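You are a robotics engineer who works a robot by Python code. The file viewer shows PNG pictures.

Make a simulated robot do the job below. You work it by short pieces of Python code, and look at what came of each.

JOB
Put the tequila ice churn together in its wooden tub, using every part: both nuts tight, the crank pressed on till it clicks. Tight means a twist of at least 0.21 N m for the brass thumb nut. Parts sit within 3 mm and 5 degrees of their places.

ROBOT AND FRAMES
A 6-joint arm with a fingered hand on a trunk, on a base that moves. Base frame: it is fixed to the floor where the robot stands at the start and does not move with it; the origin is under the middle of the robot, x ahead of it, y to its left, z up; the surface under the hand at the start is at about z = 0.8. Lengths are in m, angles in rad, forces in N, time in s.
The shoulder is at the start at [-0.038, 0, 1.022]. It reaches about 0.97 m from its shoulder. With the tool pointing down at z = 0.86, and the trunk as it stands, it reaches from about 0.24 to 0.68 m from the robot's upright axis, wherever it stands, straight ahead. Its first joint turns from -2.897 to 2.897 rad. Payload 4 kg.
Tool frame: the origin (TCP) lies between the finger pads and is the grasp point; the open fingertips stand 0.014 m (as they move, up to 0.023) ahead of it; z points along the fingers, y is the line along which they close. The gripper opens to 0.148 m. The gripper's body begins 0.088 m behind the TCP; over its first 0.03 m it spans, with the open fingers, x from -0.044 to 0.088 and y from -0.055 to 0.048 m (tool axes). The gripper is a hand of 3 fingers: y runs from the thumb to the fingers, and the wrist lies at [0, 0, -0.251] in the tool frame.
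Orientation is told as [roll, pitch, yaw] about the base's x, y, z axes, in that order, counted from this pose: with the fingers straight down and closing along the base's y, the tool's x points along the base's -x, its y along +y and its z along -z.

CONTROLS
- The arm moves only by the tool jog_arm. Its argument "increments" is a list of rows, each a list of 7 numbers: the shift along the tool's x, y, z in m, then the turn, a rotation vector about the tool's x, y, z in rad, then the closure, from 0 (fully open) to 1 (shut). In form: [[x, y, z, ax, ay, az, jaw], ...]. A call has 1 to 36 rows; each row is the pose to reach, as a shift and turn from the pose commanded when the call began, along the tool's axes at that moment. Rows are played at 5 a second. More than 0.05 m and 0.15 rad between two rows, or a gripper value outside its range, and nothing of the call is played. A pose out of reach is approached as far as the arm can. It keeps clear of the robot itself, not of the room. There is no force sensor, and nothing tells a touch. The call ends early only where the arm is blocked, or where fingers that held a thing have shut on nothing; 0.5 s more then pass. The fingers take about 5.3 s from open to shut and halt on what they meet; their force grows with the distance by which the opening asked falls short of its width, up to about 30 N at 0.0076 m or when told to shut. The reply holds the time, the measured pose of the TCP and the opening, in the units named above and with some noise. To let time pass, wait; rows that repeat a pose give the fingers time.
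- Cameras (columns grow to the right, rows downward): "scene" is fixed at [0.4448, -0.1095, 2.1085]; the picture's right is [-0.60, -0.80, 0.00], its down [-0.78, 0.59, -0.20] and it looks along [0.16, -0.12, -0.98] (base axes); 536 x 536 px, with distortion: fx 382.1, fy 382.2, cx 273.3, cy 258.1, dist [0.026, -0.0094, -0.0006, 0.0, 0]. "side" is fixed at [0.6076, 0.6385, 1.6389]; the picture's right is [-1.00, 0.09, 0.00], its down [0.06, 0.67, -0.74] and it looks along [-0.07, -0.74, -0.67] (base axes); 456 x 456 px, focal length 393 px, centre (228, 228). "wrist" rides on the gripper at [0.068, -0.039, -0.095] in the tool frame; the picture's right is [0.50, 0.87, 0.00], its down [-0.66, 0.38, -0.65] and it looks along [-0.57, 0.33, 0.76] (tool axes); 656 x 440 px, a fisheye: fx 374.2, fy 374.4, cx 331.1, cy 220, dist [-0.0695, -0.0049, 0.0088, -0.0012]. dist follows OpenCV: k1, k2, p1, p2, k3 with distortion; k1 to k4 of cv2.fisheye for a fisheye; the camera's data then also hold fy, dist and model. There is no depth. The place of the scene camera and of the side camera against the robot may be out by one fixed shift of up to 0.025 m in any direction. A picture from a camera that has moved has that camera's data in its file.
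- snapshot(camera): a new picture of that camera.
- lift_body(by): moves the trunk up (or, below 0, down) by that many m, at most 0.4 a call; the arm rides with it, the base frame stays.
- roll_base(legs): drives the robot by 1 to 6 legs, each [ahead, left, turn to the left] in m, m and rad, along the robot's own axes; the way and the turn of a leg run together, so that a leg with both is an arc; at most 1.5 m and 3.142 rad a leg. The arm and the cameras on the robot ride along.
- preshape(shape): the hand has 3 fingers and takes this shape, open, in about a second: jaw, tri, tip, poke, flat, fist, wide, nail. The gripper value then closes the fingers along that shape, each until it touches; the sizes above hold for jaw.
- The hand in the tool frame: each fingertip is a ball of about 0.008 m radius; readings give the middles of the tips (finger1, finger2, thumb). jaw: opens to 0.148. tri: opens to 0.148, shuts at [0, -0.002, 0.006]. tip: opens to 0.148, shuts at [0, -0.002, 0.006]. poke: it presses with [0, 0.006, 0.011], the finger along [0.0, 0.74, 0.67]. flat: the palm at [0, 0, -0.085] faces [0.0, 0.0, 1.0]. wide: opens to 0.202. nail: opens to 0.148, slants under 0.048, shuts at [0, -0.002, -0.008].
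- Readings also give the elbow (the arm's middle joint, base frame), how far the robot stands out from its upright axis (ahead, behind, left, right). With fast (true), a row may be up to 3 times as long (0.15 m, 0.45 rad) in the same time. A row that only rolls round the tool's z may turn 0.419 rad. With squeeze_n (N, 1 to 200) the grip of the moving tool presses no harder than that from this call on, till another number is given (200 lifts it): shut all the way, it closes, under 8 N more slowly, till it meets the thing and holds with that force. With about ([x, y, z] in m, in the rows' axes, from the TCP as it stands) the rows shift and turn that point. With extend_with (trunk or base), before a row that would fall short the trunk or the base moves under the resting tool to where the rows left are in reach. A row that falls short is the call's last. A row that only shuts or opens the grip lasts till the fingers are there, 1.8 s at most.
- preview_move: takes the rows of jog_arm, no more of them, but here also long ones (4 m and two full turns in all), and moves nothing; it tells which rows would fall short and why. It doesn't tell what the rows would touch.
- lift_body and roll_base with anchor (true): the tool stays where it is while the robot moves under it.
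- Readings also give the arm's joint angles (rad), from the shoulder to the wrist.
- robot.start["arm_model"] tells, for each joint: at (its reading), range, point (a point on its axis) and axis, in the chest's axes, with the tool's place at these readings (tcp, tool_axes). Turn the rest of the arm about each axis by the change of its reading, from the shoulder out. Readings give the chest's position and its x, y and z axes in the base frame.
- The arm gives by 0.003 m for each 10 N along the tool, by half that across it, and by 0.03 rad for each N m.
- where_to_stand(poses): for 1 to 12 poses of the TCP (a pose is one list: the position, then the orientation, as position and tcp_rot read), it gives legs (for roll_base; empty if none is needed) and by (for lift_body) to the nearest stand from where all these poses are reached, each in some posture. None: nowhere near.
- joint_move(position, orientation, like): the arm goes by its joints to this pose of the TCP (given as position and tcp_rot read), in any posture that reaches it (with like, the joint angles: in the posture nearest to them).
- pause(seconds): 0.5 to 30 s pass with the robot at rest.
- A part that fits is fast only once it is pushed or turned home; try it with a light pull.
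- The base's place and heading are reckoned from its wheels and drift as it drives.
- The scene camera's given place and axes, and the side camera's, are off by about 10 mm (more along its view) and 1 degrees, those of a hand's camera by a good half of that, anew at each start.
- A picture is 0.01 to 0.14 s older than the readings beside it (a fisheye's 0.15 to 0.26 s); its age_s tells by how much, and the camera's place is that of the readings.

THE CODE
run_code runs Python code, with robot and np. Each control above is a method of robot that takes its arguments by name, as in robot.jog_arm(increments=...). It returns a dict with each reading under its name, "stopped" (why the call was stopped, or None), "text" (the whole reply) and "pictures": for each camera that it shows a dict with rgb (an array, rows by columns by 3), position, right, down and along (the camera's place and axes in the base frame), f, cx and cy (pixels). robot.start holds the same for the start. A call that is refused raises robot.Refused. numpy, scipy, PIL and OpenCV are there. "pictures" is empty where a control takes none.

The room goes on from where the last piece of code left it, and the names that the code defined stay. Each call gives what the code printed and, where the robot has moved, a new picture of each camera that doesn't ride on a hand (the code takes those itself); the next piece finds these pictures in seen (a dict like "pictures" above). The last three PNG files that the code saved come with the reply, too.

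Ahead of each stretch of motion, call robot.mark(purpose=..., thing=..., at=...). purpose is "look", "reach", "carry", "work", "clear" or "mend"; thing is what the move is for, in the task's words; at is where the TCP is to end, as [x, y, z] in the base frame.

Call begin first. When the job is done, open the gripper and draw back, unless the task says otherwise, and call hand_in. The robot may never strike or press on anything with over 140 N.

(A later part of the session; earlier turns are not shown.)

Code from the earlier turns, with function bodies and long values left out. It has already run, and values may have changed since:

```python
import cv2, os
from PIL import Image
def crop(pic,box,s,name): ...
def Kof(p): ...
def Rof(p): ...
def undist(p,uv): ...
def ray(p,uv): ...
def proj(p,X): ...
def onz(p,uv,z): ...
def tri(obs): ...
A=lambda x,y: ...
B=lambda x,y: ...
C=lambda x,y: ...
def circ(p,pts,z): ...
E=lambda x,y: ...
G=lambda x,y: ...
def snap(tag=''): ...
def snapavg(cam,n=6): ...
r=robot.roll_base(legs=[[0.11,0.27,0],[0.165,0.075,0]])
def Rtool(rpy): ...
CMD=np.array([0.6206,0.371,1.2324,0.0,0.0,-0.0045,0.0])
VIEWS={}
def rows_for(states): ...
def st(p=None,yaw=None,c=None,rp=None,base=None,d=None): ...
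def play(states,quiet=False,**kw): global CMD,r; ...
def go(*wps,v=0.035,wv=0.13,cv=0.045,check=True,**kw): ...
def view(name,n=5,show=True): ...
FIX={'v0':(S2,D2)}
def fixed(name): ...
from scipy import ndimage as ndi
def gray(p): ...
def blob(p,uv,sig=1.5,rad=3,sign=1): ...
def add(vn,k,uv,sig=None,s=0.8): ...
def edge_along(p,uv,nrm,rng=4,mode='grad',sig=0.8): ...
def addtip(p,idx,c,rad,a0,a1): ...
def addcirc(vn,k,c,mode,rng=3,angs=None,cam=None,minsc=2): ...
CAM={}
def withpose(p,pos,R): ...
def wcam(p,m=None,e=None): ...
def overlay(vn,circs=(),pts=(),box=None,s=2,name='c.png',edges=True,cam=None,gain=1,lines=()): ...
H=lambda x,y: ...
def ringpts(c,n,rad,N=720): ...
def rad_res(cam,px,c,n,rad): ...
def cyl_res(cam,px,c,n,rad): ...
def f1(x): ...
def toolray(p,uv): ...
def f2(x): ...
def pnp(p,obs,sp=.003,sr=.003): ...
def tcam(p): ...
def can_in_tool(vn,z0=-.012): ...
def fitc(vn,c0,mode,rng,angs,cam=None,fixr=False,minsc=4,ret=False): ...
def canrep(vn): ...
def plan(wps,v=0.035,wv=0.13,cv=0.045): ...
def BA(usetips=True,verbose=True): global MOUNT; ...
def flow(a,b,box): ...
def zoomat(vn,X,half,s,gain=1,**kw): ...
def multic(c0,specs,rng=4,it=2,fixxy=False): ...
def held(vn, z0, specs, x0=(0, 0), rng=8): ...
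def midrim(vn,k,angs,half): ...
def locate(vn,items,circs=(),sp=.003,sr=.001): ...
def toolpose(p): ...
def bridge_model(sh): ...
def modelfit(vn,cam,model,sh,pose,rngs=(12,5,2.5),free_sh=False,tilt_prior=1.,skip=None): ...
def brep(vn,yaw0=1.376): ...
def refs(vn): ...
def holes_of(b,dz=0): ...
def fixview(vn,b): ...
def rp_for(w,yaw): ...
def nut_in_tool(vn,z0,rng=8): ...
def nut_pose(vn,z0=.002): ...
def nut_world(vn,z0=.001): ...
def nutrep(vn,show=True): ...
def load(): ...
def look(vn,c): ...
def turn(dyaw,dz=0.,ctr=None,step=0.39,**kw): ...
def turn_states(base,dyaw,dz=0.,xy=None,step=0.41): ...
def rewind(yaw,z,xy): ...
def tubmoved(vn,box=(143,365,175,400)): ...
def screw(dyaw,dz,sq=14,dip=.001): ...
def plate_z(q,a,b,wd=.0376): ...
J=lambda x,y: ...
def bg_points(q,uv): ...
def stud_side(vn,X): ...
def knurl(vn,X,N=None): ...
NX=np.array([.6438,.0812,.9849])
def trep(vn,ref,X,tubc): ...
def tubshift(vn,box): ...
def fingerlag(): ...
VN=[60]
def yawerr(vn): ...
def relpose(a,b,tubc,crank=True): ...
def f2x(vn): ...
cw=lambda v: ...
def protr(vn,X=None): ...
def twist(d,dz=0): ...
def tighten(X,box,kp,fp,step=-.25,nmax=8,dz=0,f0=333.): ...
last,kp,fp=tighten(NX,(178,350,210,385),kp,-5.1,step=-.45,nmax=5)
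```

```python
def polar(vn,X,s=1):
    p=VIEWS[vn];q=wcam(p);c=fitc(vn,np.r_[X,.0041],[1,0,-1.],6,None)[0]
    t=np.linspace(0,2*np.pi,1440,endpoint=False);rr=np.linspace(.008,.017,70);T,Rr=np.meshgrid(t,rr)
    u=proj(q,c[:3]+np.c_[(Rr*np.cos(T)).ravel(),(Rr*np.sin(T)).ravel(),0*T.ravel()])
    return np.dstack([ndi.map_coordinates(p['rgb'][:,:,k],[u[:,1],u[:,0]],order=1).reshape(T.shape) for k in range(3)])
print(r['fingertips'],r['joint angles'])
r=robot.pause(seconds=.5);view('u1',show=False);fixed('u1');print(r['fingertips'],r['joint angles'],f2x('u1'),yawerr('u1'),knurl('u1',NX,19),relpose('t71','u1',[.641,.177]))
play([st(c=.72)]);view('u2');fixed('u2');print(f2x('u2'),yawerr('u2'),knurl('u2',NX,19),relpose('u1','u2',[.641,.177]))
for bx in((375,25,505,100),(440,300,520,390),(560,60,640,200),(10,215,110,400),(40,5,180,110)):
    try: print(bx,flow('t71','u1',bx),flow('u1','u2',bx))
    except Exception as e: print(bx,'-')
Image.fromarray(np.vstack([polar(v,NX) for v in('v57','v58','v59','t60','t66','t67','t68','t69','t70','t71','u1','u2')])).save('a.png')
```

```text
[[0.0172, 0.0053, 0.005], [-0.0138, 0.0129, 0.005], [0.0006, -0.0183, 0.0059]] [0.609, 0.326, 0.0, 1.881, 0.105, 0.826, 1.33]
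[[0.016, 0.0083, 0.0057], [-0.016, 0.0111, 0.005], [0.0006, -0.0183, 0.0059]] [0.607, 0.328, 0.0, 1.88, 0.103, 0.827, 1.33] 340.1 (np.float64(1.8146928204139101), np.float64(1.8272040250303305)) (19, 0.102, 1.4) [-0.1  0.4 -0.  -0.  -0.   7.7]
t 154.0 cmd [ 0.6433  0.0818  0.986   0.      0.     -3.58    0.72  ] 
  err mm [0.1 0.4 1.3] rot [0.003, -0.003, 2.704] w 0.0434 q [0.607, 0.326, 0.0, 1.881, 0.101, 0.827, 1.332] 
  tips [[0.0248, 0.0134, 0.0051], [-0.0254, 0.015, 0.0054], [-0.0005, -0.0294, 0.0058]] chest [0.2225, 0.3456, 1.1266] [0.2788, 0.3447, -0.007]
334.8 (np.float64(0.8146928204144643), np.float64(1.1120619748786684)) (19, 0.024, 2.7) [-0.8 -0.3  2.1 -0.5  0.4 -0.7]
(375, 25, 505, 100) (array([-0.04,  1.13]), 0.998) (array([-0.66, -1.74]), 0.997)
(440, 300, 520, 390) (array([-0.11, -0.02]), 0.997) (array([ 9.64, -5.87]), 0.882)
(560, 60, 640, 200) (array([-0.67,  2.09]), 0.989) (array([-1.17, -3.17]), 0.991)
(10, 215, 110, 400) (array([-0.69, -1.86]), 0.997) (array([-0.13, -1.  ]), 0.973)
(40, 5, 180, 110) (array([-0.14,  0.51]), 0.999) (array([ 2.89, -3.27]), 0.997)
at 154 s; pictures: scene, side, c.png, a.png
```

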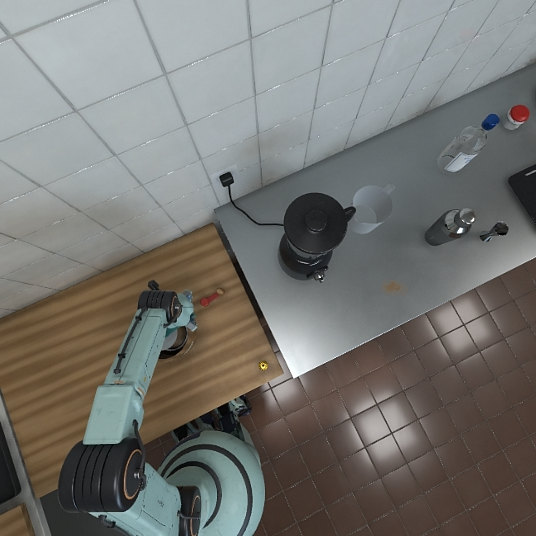

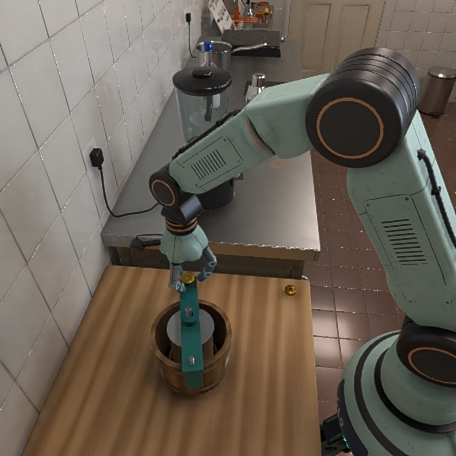

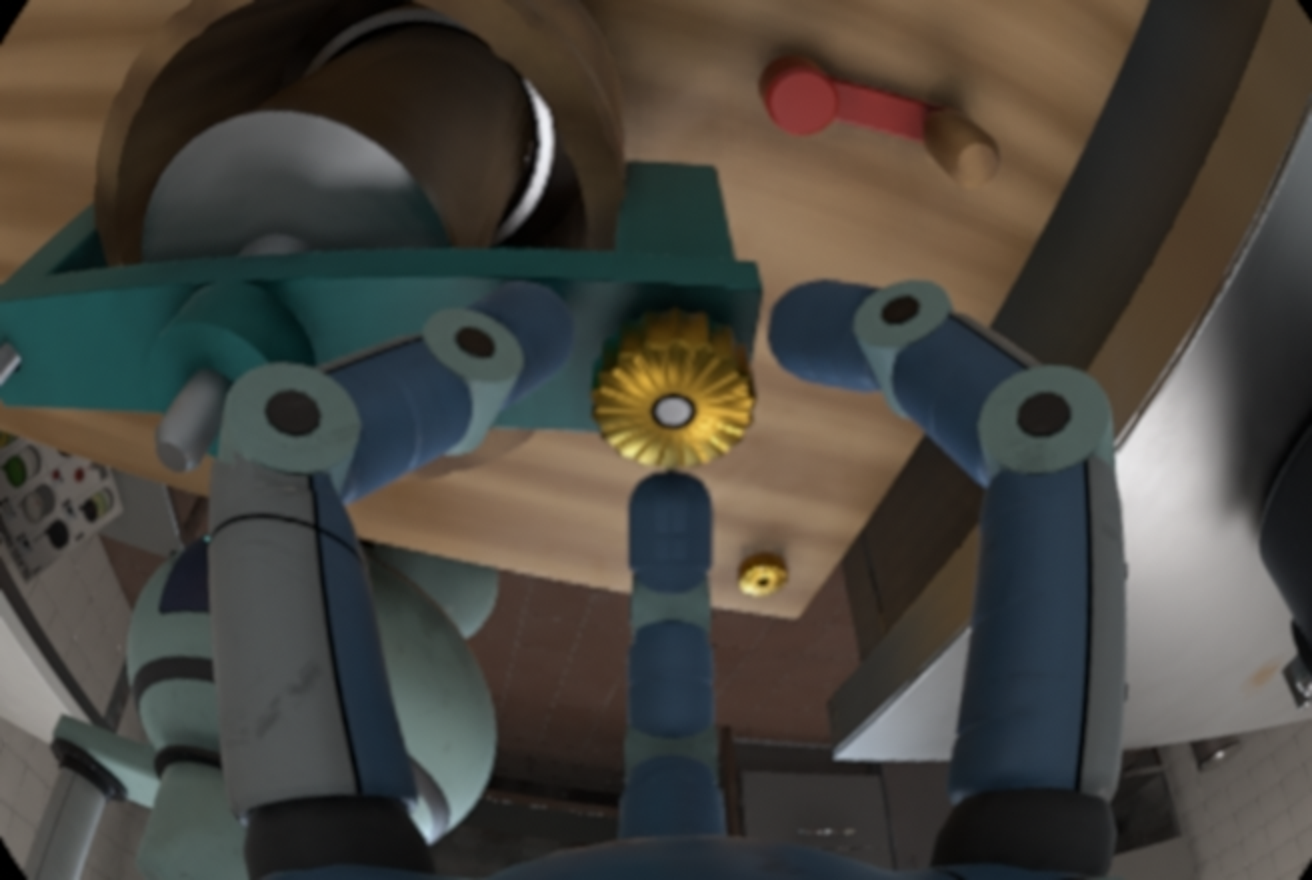

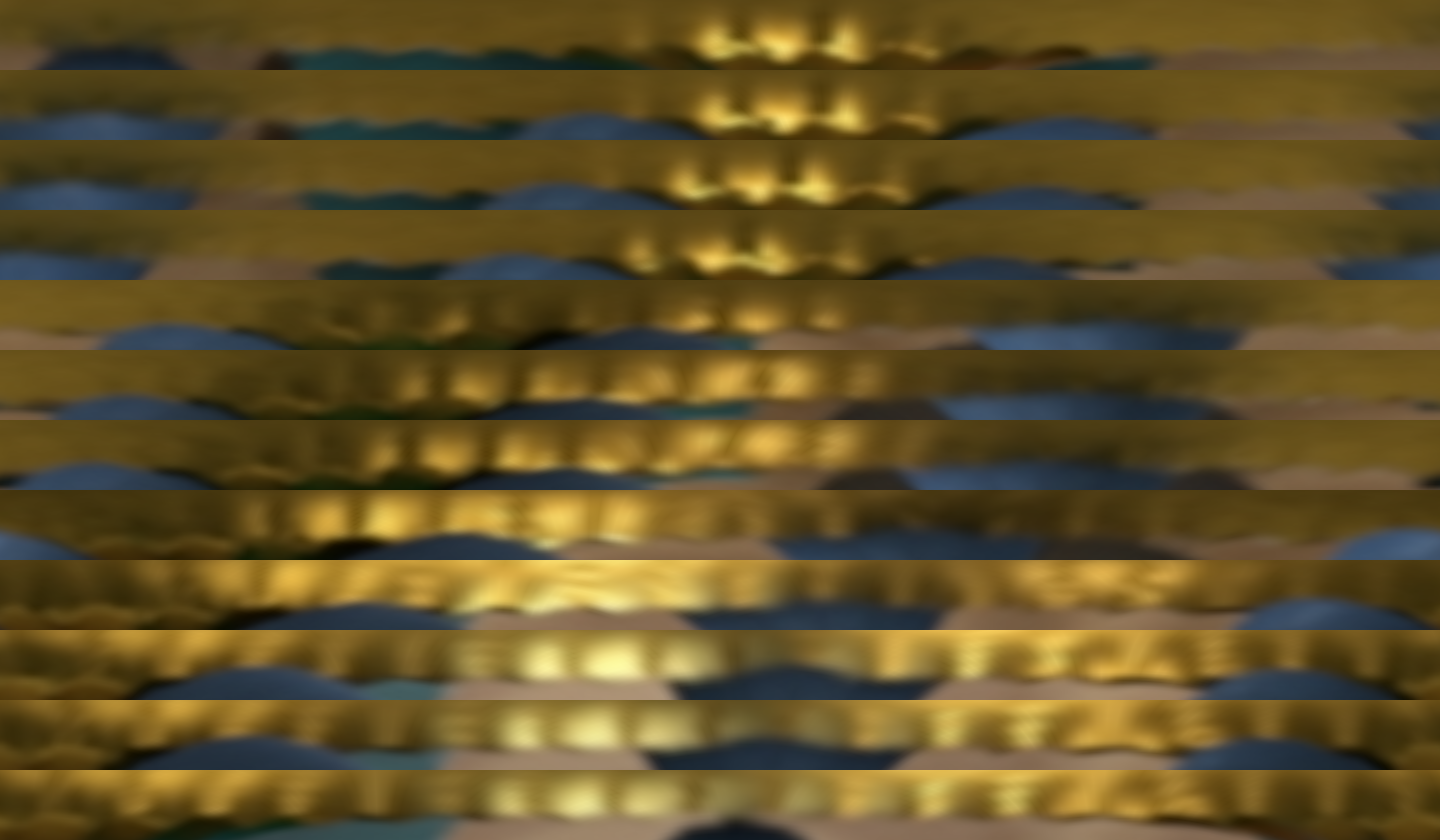

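```python
def knurl2(vn,X,N=18):
    p=VIEWS[vn];q=wcam(p);c=fitc(vn,np.r_[X,.0041],[1,0,-1.],6,None)[0]
    az=CMDyaw=p['cmd'][5]+np.radians(30);t=az+np.radians(np.r_[-85:-35:.5,35:85:.5]);rs=[]
    for a in t:
        e=np.array([np.cos(a),np.sin(a),0]);u=proj(q,c[:3]+.014*e);n=proj(q,c[:3]+.015*e)-u;sc=np.linalg.norm(n);x,s=edge_along(p,u,n/sc,4,[-.5,-.5,1.],.6);rs.append((x-u)@n/sc**2 if s>1 else np.nan)
    rs=np.array(rs);ok=np.isfinite(rs);h=(t>az)*1.
    M=np.c_[np.cos(N*t),np.sin(N*t),h,1-h,h*t,(1-h)*t][ok];co=np.linalg.lstsq(M,rs[ok],rcond=None)[0]
    return round(float(np.arctan2(co[1],co[0])/N),3),round(float(np.hypot(*co[:2])),2),round(float(np.std(M@co-rs[ok])),2)
for N in(17,18,19,20): print(N,[knurl2(v,NX,N) for v in('v56','v57','u2')])
def state(tag=''):
    vn='t%d'%VN[0];VN[0]+=1;view(vn,n=3);fixed(vn);fx=f2x(vn)-333.5;ts=tubshift(vn,TBOX)
    try: pr=protr(vn)[0]
    except Exception: pr=None
    print(vn,tag,'yaw %.2f'%CMD[5],'yaw err %.1f %.1f'%yawerr(vn),'fingerlag %.3f %.1f px'%(fingerlag(),fx),'tub',ts,'w',r['grip_width'],'dz',load()[0],'protr',pr,r['fingertips'])
    return vn,fx,np.abs(ts).max()
TBOX=(178,350,210,385)
robot.mark(purpose='work',thing='screw the first brass thumb nut down tight',at=[0.6433,0.0818,0.986])
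o=st([.6433,.0816,.9875],c=.74);o2=st(c=.95,base=o)
play([o,o2]+turn_states(o2,-1.5,-.0003,step=.3),squeeze_n=8,quiet=True)
state();
```

```text
17 [(-0.117, 0.21, 0.14), (-0.11, 0.23, 0.15), (-0.062, 0.17, 0.13)]
18 [(-0.078, 0.24, 0.11), (-0.085, 0.24, 0.13), (0.122, 0.09, 0.17)]
19 [(-0.004, 0.03, 0.2), (-0.154, 0.04, 0.21), (0.083, 0.08, 0.17)]
20 [(0.129, 0.21, 0.14), (0.135, 0.22, 0.15), (-0.059, 0.13, 0.15)]
t72  yaw -5.08 yaw err 4.8 6.6 fingerlag 0.038 11.5 px tub [-0.02 -0.02] w 0.0276 dz -1.0 protr 0.2 [[0.0159, 0.0102, 0.0048], [-0.0153, 0.012, 0.0051], [-0.0004, -0.0199, 0.0051]]
at 157 s; pictures: scene, side, c.png
```

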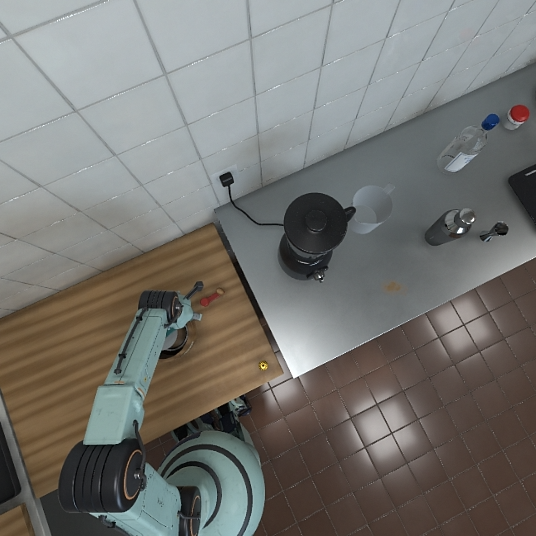

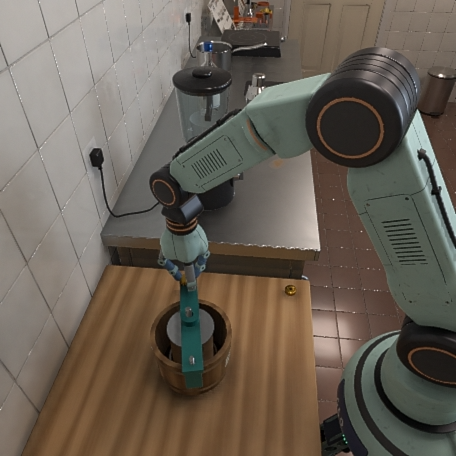

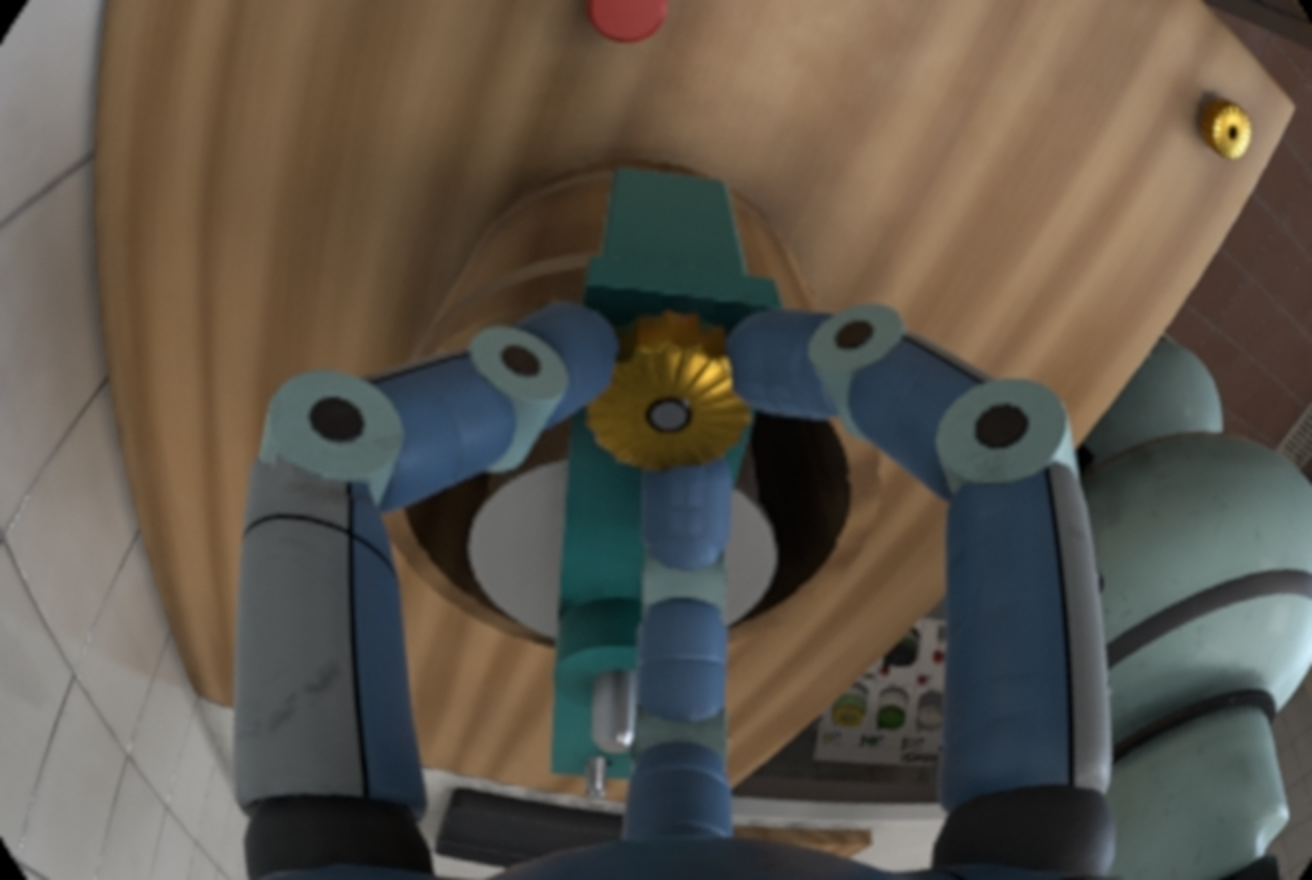

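```python
for a,b_,tc in(('v41','v42',[.68,.2]),('v32','v33',[.68,.2]),('v12','v13',[.68,.2]),('v5','v6',[.93,.35])):
    print(a,b_,relpose(a,b_,tc))
ims=[overlay(v,box=(255,135,425,300),s=3,gain=1.5,name=None) for v in('v52','v53','t68','t69','t71','t72')]
Image.fromarray(np.vstack([np.hstack(ims[:3]),np.hstack(ims[3:])])).save('a.png')
ims=[]
for v in('v57','v58','t62','t71','u2','t72'):
    VIEWS['Dx']=FIX[v][1];ims.append(zoomat('Dx',NX,25,10,1.6))
Image.fromarray(np.vstack([np.hstack(ims[:3]),np.hstack(ims[3:])])).save('b.png')
```

```text
v41 v42 [ 0.1 -0.1 -2.9 -0.2 -0.6  0.2]
v32 v33 [ 0.2 -0.1 -1.3  0.3 -0.3  0.8]
v12 v13 [-2.4 -1.9 -2.1 15.5 -5.3  6.5]
v5 v6 [-0.  -0.1 -0.   0.  -0.  -3. ]
at 157 s; pictures: a.png, b.png
```

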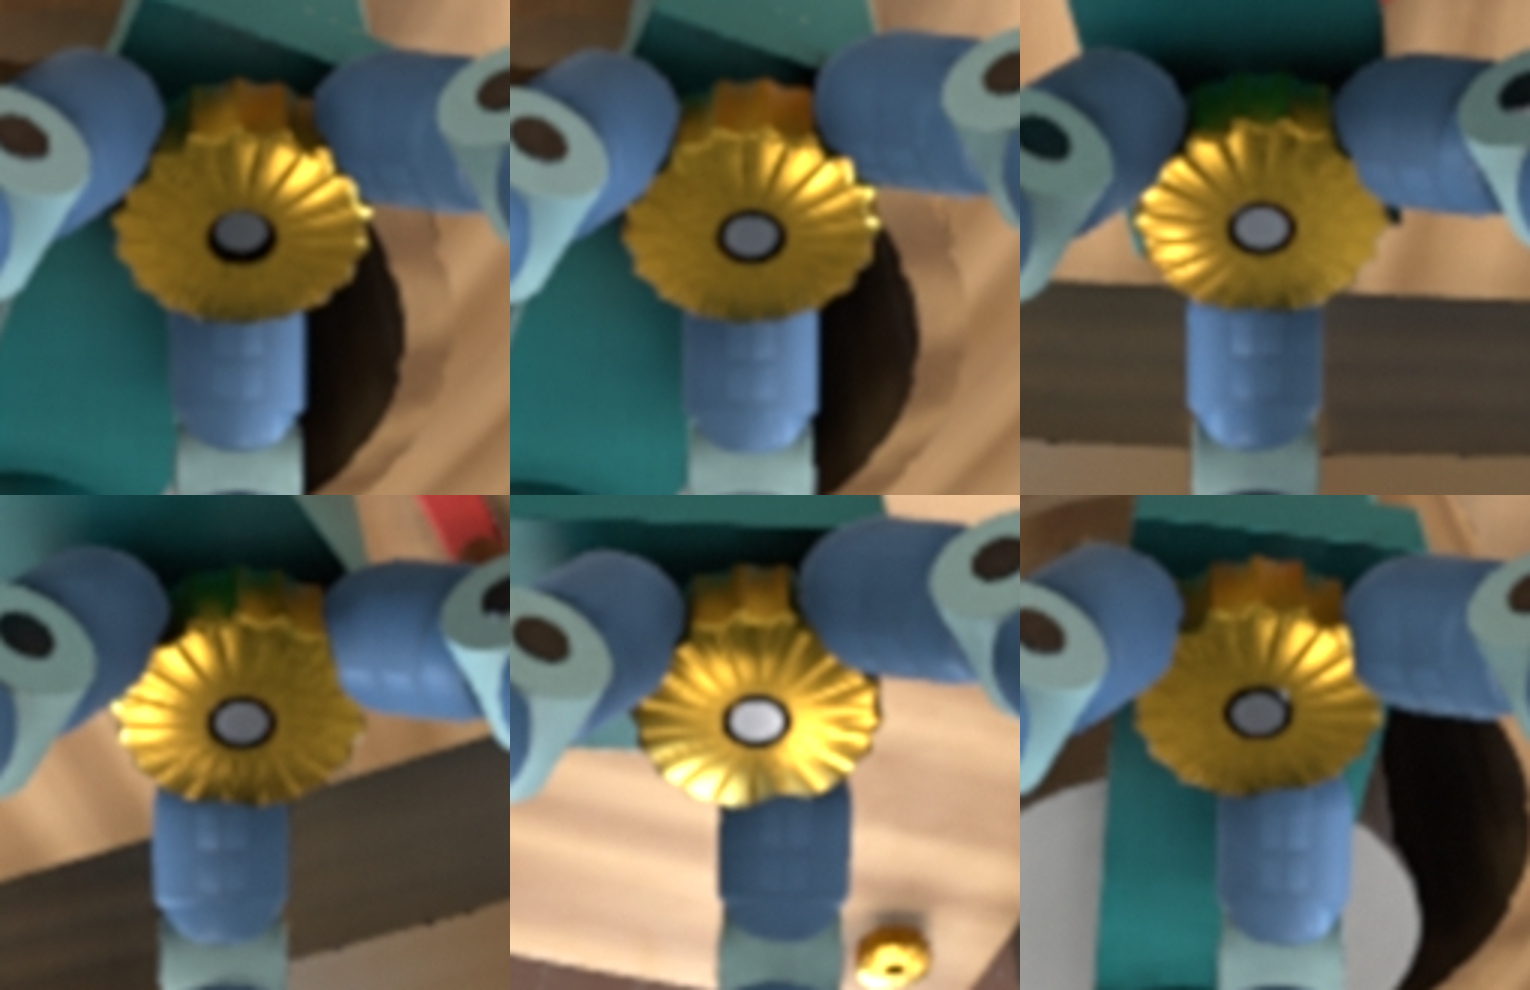

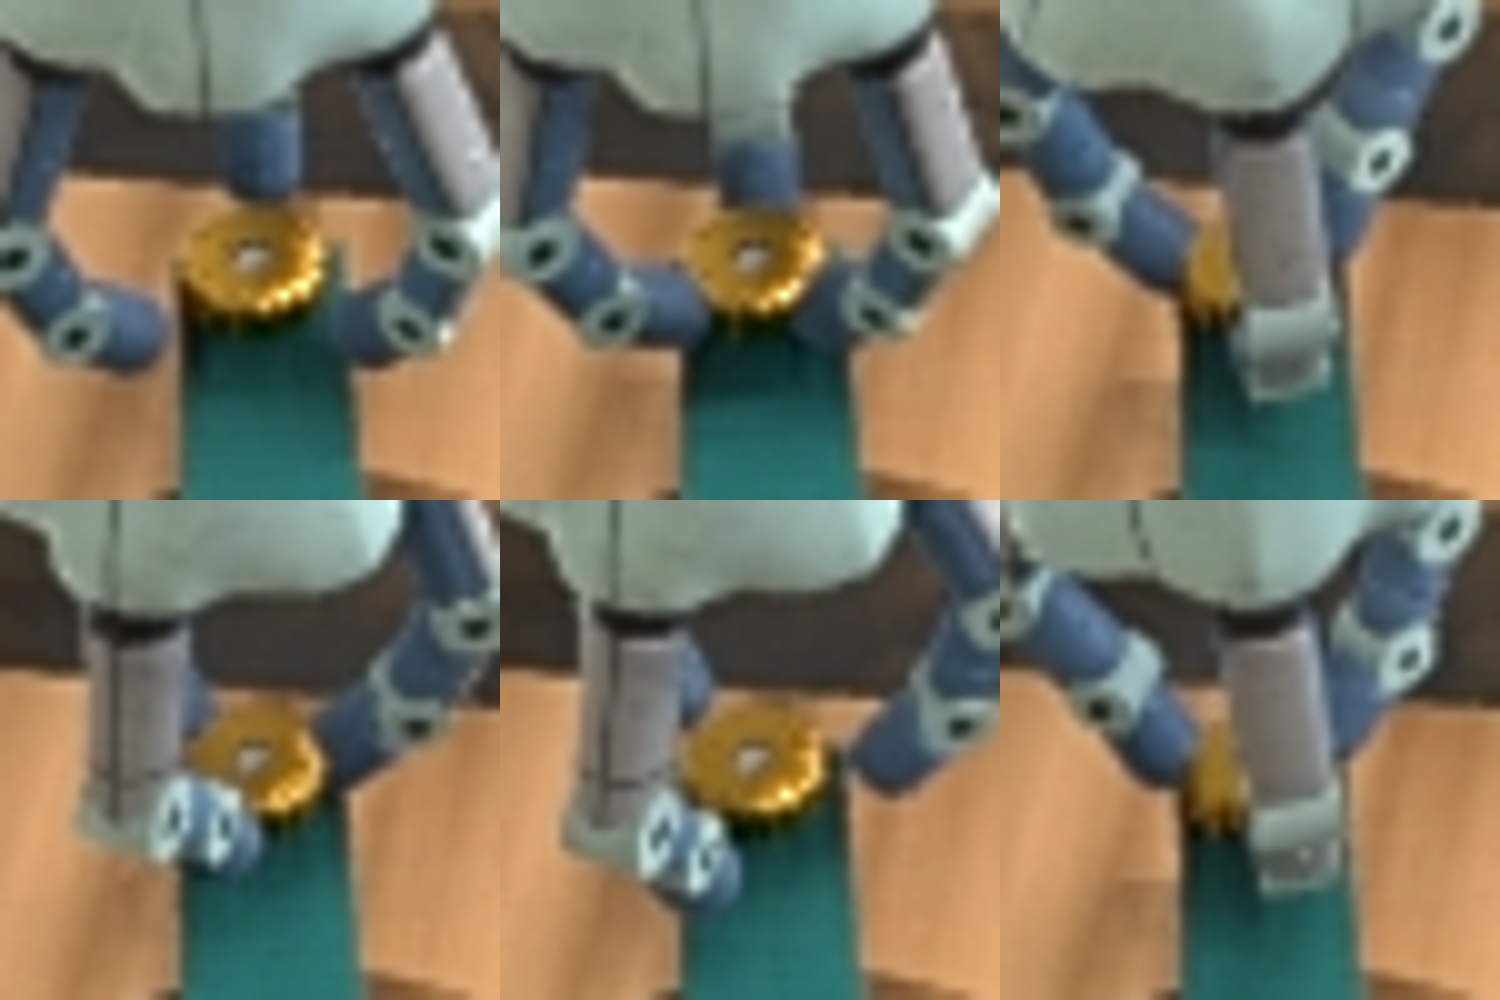

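```python
ST1=np.array([.6433,.0816])
rewind(0.6,.9878,ST1);state('open')
o=st(c=.95);play([o]+turn_states(o,-1.9,-.0003),squeeze_n=8,quiet=True)
vn,fx,ts=state()
for i in range(2):
    if abs(fx)>7 or ts>.35 or abs(fingerlag())>.12: break
    play(turn_states(CMD,-1.9,-.0003),quiet=True);vn,fx,ts=state()
```

```text
t73 open yaw 0.60 yaw err 1.0 1.0 fingerlag -0.019 0.4 px tub [0.   0.03] w 0.0442 dz -0.1 protr 0.05 [[0.0245, 0.0152, 0.006], [-0.0262, 0.014, 0.0063], [-0.0002, -0.0299, 0.0054]]
t74  yaw -1.30 yaw err 6.0 7.8 fingerlag -0.046 3.4 px tub [-0.06  0.01] w 0.0259 dz 0.8 protr 0.11 [[0.0151, 0.0114, 0.0046], [-0.0163, 0.0093, 0.0052], [0.0002, -0.0192, 0.0061]]
t75  yaw -3.20 yaw err -0.2 1.5 fingerlag -0.053 -6.5 px tub [-0.02 -0.01] w 0.0256 dz 0.9 protr 0.06 [[0.0185, 0.01, 0.0055], [-0.0185, 0.0069, 0.0049], [0.0004, -0.0199, 0.0047]]
t76  yaw -5.10 yaw err 1.8 1.7 fingerlag 0.058 10.8 px tub [-0.04  0.02] w 0.0254 dz 1.0 protr 0.22 [[0.0186, 0.0081, 0.0045], [-0.0168, 0.0105, 0.0064], [-0.0005, -0.0188, 0.0044]]
at 168 s; pictures: scene, side, c.png
```

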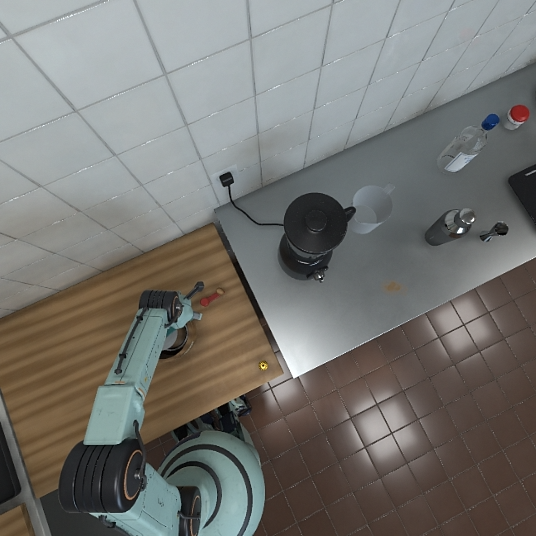

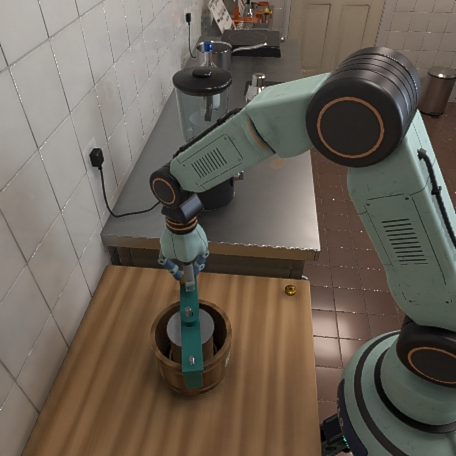

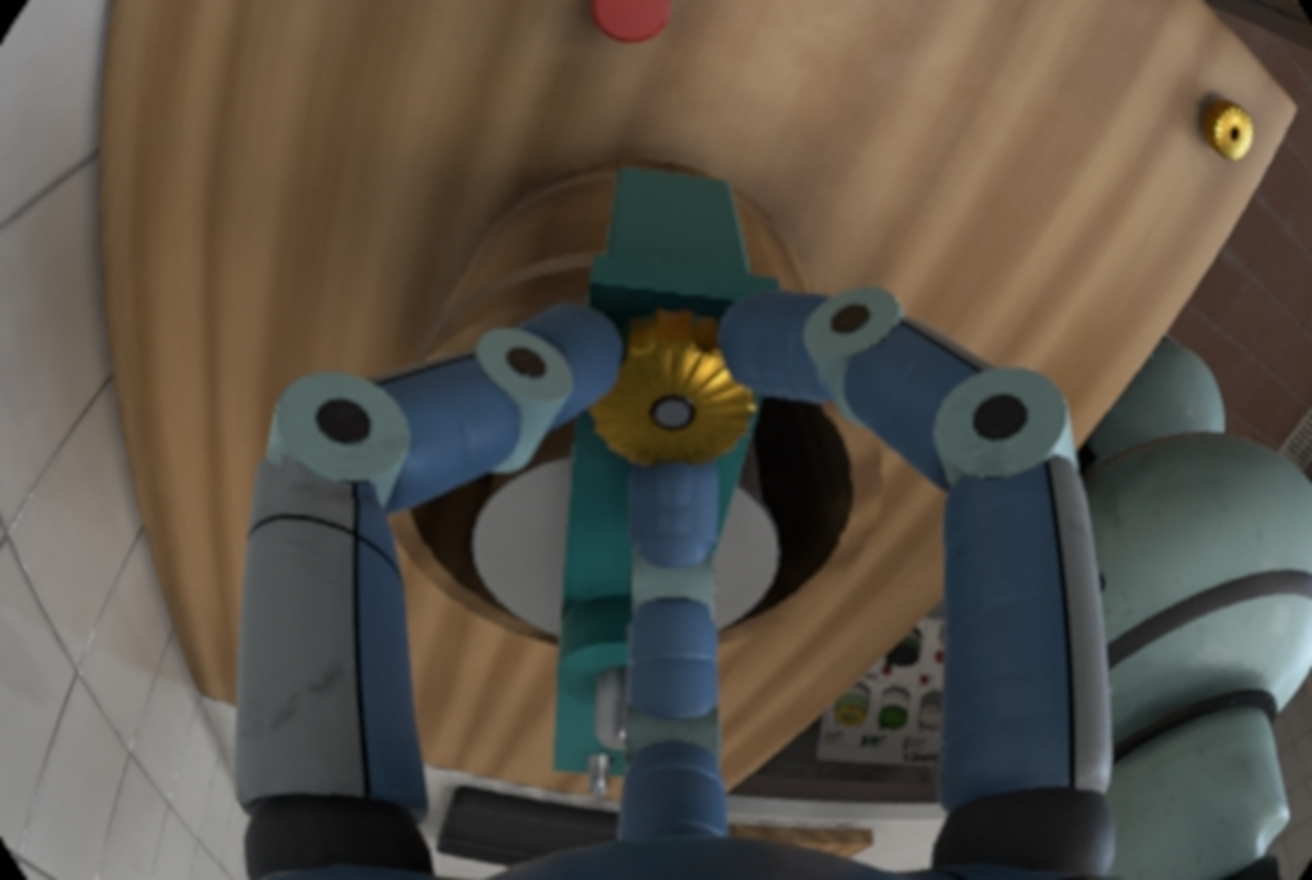

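```python
def topview(vn,X,half=.019,n=380):
    p=VIEWS[vn];q=wcam(p);c=fitc(vn,np.r_[X,.0041],[1,0,-1.],6,None)[0]
    a=np.linspace(-half,half,n);Xg,Yg=np.meshgrid(a,-a);u=proj(q,c[:3]+np.c_[Xg.ravel(),Yg.ravel(),0*Xg.ravel()])
    im=np.dstack([ndi.map_coordinates(p['rgb'][:,:,k].astype(float),[u[:,1],u[:,0]],order=3).reshape(n,n) for k in range(3)]);im=np.ascontiguousarray(np.clip(im*1.3,0,255).astype(np.uint8))
    for k in range(18):
        e=np.array([np.cos(k*np.pi/9),-np.sin(k*np.pi/9)]);cv2.line(im,tuple((n/2+e*n*.42).astype(int).tolist()),tuple((n/2+e*n*.46).astype(int).tolist()),(255,255,255),1)
    cv2.putText(im,vn,(5,20),0,.7,(255,255,255),2);return im
vs=['v56','v57','v59','t60','t64','t68','t70','u2','t72','t73','t74','t76']
ims=[topview(v,NX) for v in vs]
Image.fromarray(np.vstack([np.hstack(ims[i:i+4]) for i in(0,4,8)])).save('a.png')
Image.fromarray(np.hstack([overlay(v,box=(285,148,385,243),s=7,gain=1.6,name=None) for v in('t72','t76')])).save('b.png')
ims=[]
for v in('v56','v57','v58','v59','t60','t69','t70','u2','t73','t75'):
    VIEWS['Dx']=FIX[v][1];ims.append(zoomat('Dx',NX,12,12,1.5))
Image.fromarray(np.vstack([np.hstack(ims[:5]),np.hstack(ims[5:])])).save('c.png')
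```

```text
at 168 s; pictures: a.png, b.png, c.png
```

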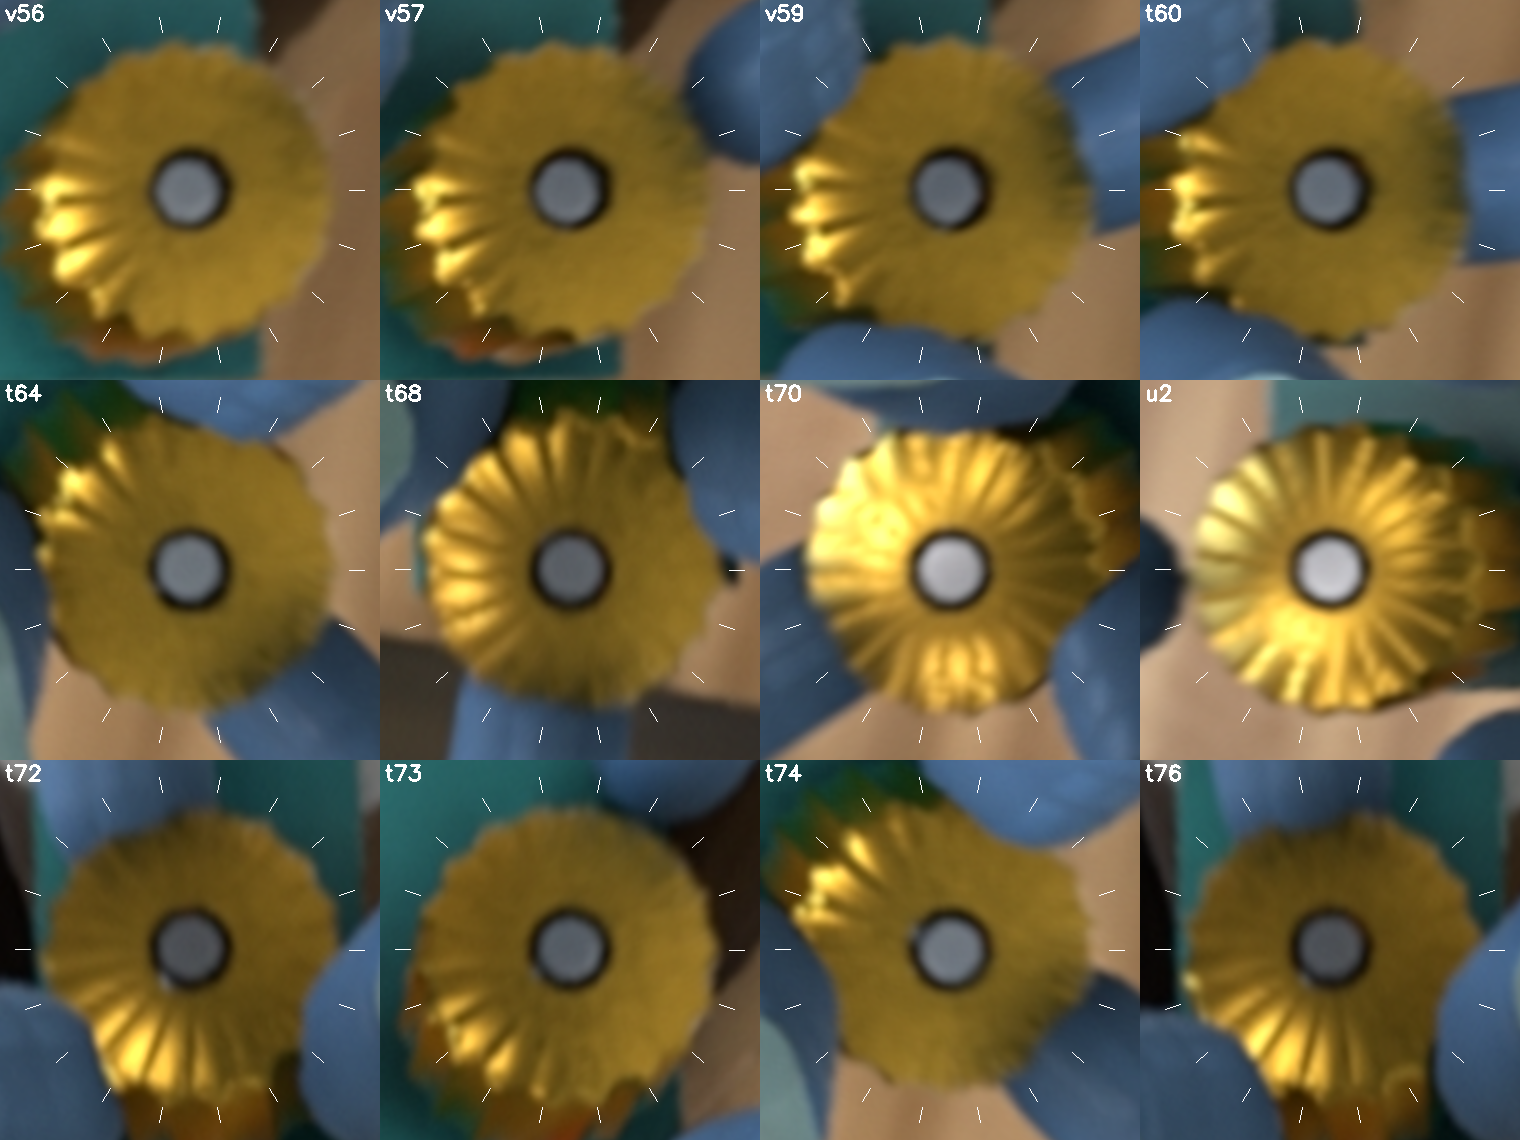

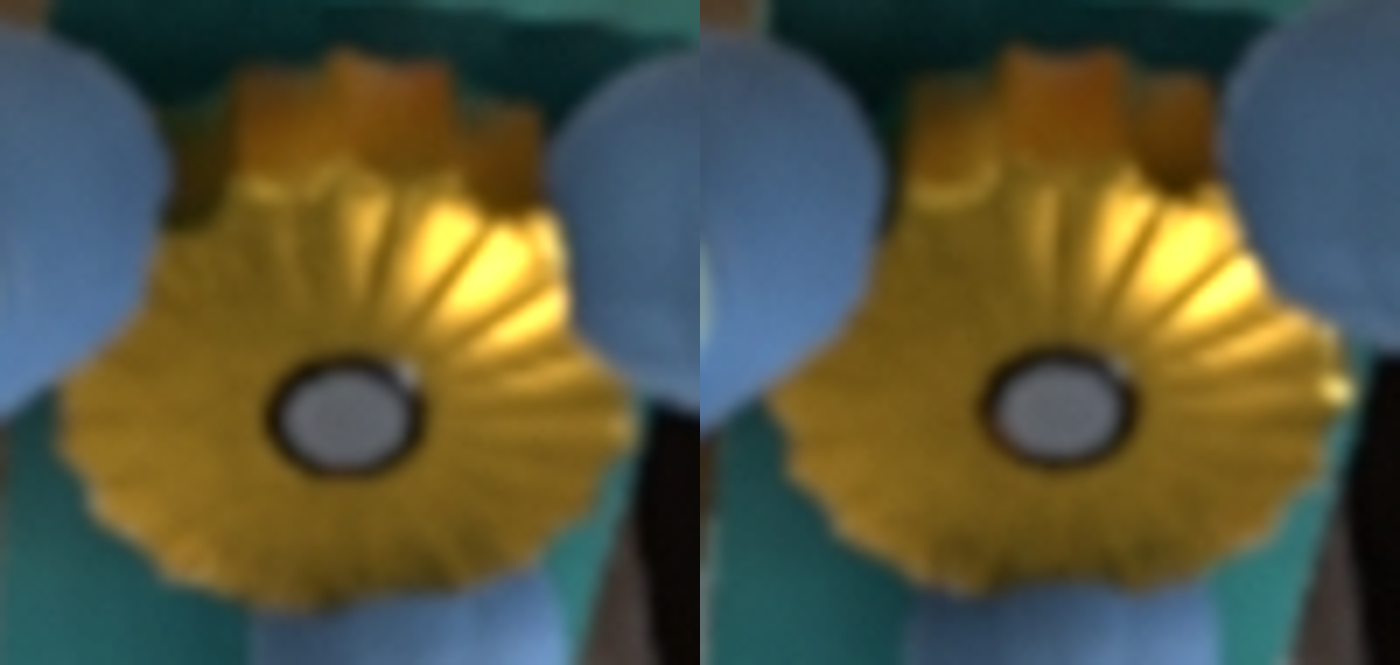

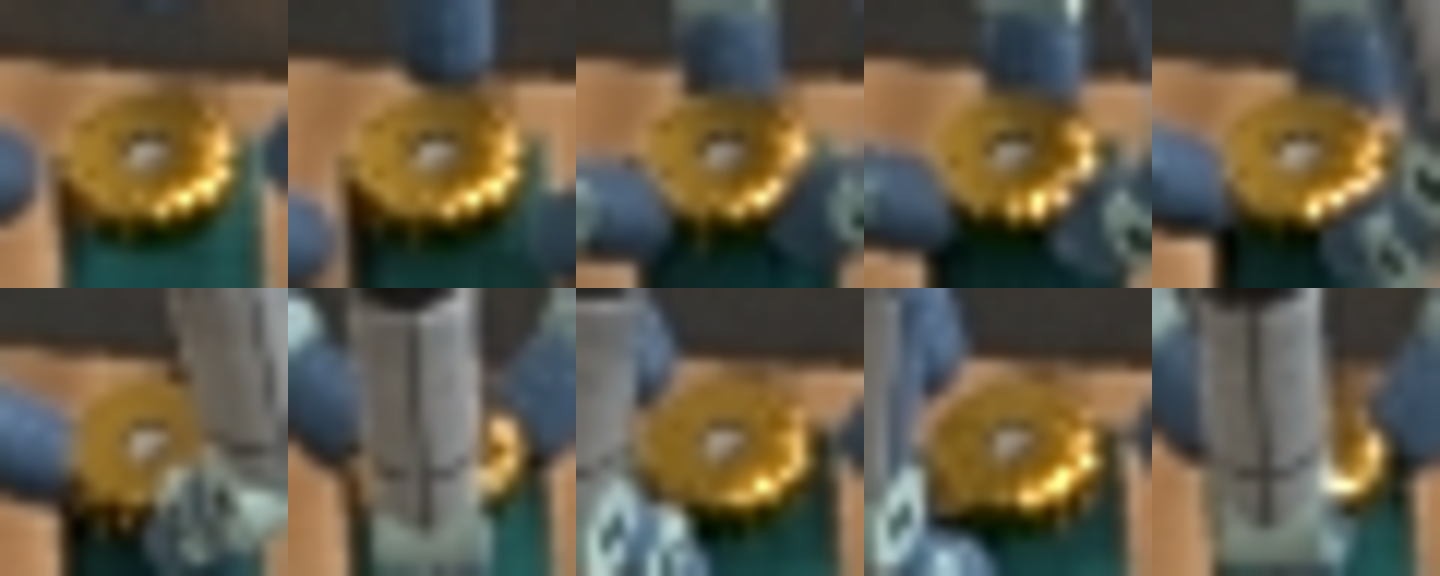

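```python
def polar_g(vn,X):
    p=VIEWS[vn];x=dict(p);x['tp']=(toolpose(p)[0],Rtool(p['cmd'][3:6]));q=wcam(x);c=fitc(vn,np.r_[X,.0041],[1,0,-1.],6,None,cam=q)[0]
    t=np.linspace(0,2*np.pi,1440,endpoint=False);T,Rr=np.meshgrid(t,np.linspace(.007,.0115,10))
    u=proj(q,c[:3]+np.c_[(Rr*np.cos(T)).ravel(),(Rr*np.sin(T)).ravel(),0*T.ravel()])
    g=np.log(ndi.map_coordinates(p['rgb'][:,:,0].astype(float),[u[:,1],u[:,0]],order=3).reshape(T.shape).mean(0)+5);return g-ndi.gaussian_filter1d(g,35,mode='wrap')
def nutturn(a,b,X):
    A_,B_=polar_g(a,X),polar_g(b,X);sh=np.arange(-62,19);cc=[np.corrcoef(np.roll(A_,s),B_)[0,1] for s in sh];i=int(np.argmax(cc));return round(float(sh[i]*np.pi/720),3),round(float(cc[i]),2)
seq=['v57','v58','v59']+['t%d'%i for i in range(60,72)]+['u1','u2']
print([(b_,nutturn(a,b_,NX)) for a,b_ in zip(seq,seq[1:])]);print(nutturn('t72','t76',NX))
def f2x(vn):
    return round(float(np.mean([edge_along(VIEWS[vn],(x,y),(s,0),13,'grad')[0][0] for y in(256,262) for x,s in((314,-1),(356,1))])),1)
o=st(c=.70);T_=turn_states(o,-1.85-o[5],.9863-o[2],[.6433,.0816]);e_=st(yaw=-1.9,c=.72,base=T_[-1])
play([o]+T_[:-1]+[e_,e_],quiet=True)
a0=state('open')[0]
play([st(c=1.0)],squeeze_n=200,quiet=True);a1=state('shut')[0];print(relpose(a0,a1,[.641,.177]),nutturn(a0,a1,NX))
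prev=a1
for i in range(2):
    play([st(yaw=CMD[5]-.04),st(yaw=CMD[5]-.08),st(yaw=CMD[5]-.08)],quiet=True);a2=state()[0];print('   ',relpose(a1,a2,[.641,.177]),nutturn(prev,a2,NX));prev=a2
```

```text
[('v58', (0.0, 0.97)), ('v59', (-0.131, 0.97)), ('t60', (-0.196, 0.96)), ('t61', (-0.24, 0.92)), ('t62', (-0.236, 0.94)), ('t63', (-0.231, 0.95)), ('t64', (-0.24, 0.95)), ('t65', (-0.271, 0.89)), ('t66', (-0.249, 0.67)), ('t67', (-0.161, 0.85)), ('t68', (-0.131, 0.95)), ('t69', (-0.24, 0.51)), ('t70', (-0.1, 0.24)), ('t71', (-0.096, 0.37)), ('u1', (-0.096, 0.97)), ('u2', (-0.061, 0.97))]
(-0.201, 0.93)
t77 open yaw -1.90 yaw err 0.0 -0.2 fingerlag -0.007 1.7 px tub [-0.05  0.02] w 0.0396 dz 1.3 protr 0.05 [[0.0233, 0.0141, 0.0049], [-0.0232, 0.0136, 0.0047], [0.0002, -0.027, 0.0063]]
t78 shut yaw -1.90 yaw err -2.0 -2.7 fingerlag -0.012 2.6 px tub [-0.02 -0.01] w 0.0244 dz 0.2 protr 0.11 [[0.016, 0.0101, 0.0048], [-0.016, 0.0091, 0.005], [-0.0002, -0.0189, 0.0063]]
[ -0.4   0.1  -0.2  -0.4   0.4 -22.6] (0.022, 0.94)
t79  yaw -1.98 yaw err 3.0 2.6 fingerlag 0.045 4.3 px tub [-0.04  0.  ] w 0.0239 dz 0.3 protr 0.14 [[0.0177, 0.0096, 0.0055], [-0.0145, 0.0104, 0.0051], [-0.0002, -0.0189, 0.0063]]
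    [ 1.  -1.   0.3  3.1  3.3  3.9] (-0.004, 0.96)
t80  yaw -2.06 yaw err 4.0 5.6 fingerlag 0.082 6.7 px tub [-0.06  0.02] w 0.0242 dz -0.0 protr 0.12 [[0.0179, 0.0074, 0.005], [-0.0148, 0.0107, 0.0035], [-0.0002, -0.0189, 0.0063]]
    [ 1.3 -1.9  0.2  7.3  6.3 10.4] (-0.013, 0.98)
at 175 s; pictures: scene, side, c.png
```

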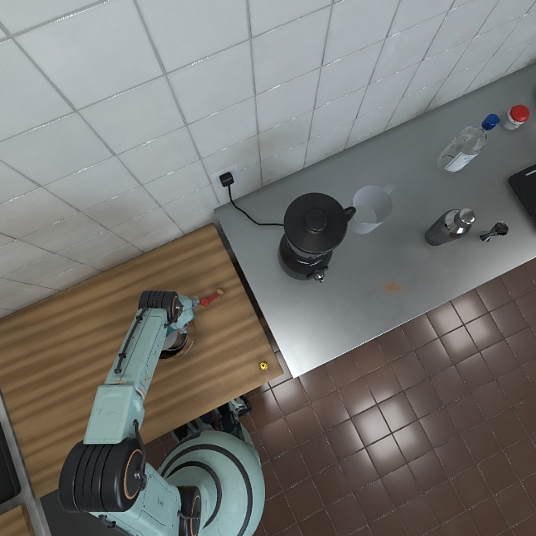

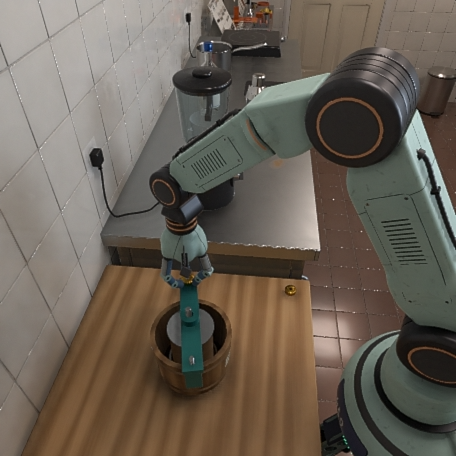

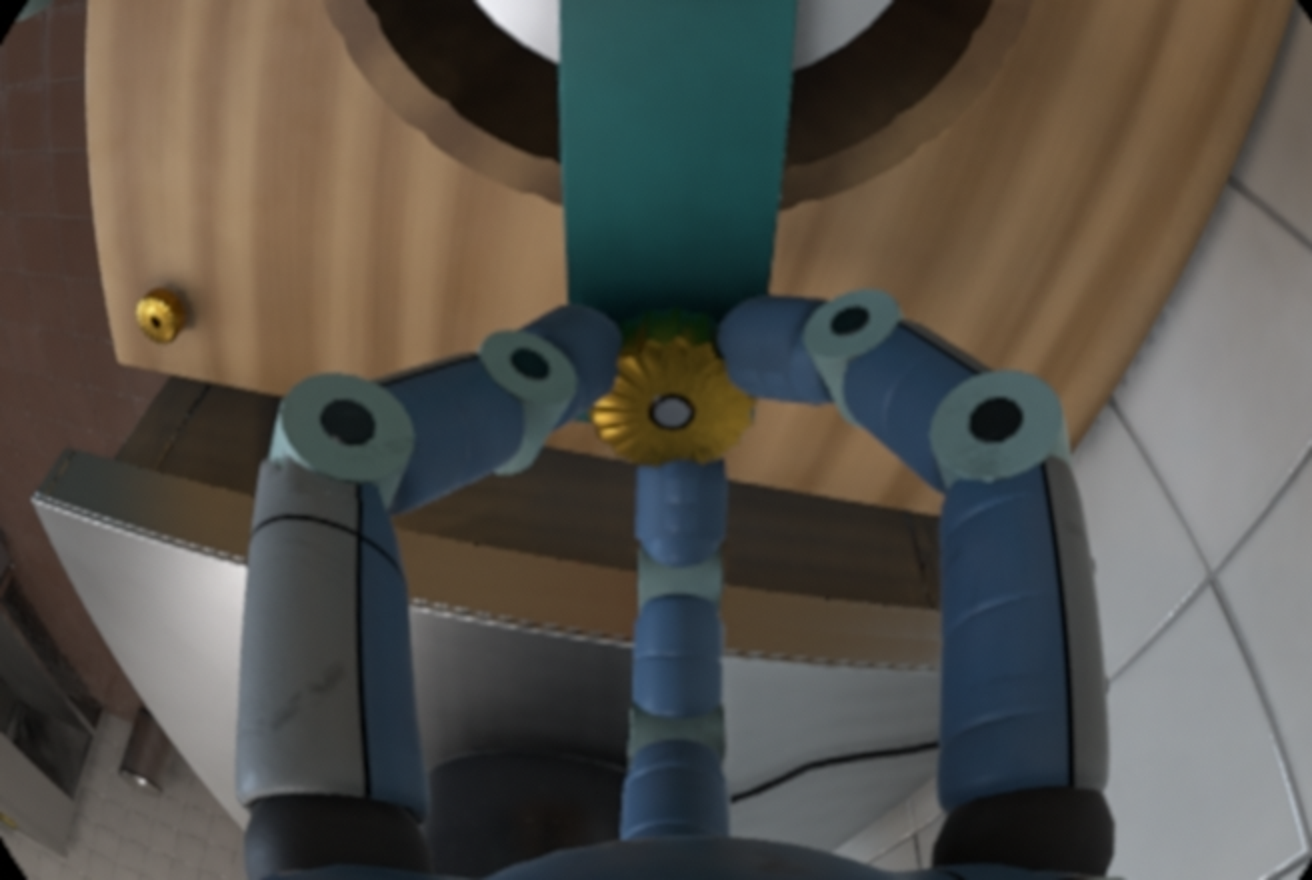

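```python
for i in range(2):
    play([st(yaw=CMD[5]-.04),st(yaw=CMD[5]-.08),st(yaw=CMD[5]-.08),st(yaw=CMD[5]-.08)],quiet=True);a2,fx,ts=state();print('   ',relpose(prev,a2,[.641,.177]),nutturn(prev,a2,NX));prev=a2
    if ts>.5 or fx>12: break
```

```text
t81  yaw -2.14 yaw err 9.0 9.5 fingerlag 0.077 7.6 px tub [-0.08  0.01] w 0.0241 dz 0.2 protr 0.07 [[0.0177, 0.0076, 0.0045], [-0.0148, 0.0107, 0.0035], [-0.0002, -0.0189, 0.0063]]
    [ 0.4 -0.4  0.   0.6 -0.3  2.6] (-0.022, 0.97)
t82  yaw -2.22 yaw err 12.0 10.2 fingerlag 0.059 7.0 px tub [-0.05  0.01] w 0.0241 dz 0.4 protr 0.12 [[0.0174, 0.0086, 0.005], [-0.0148, 0.0107, 0.0035], [-0.0002, -0.0189, 0.0063]]
    [-0.2  0.1  0.1 -0.9 -1.3  2.5] (-0.079, 0.96)
at 177 s; pictures: scene, side, c.png
```

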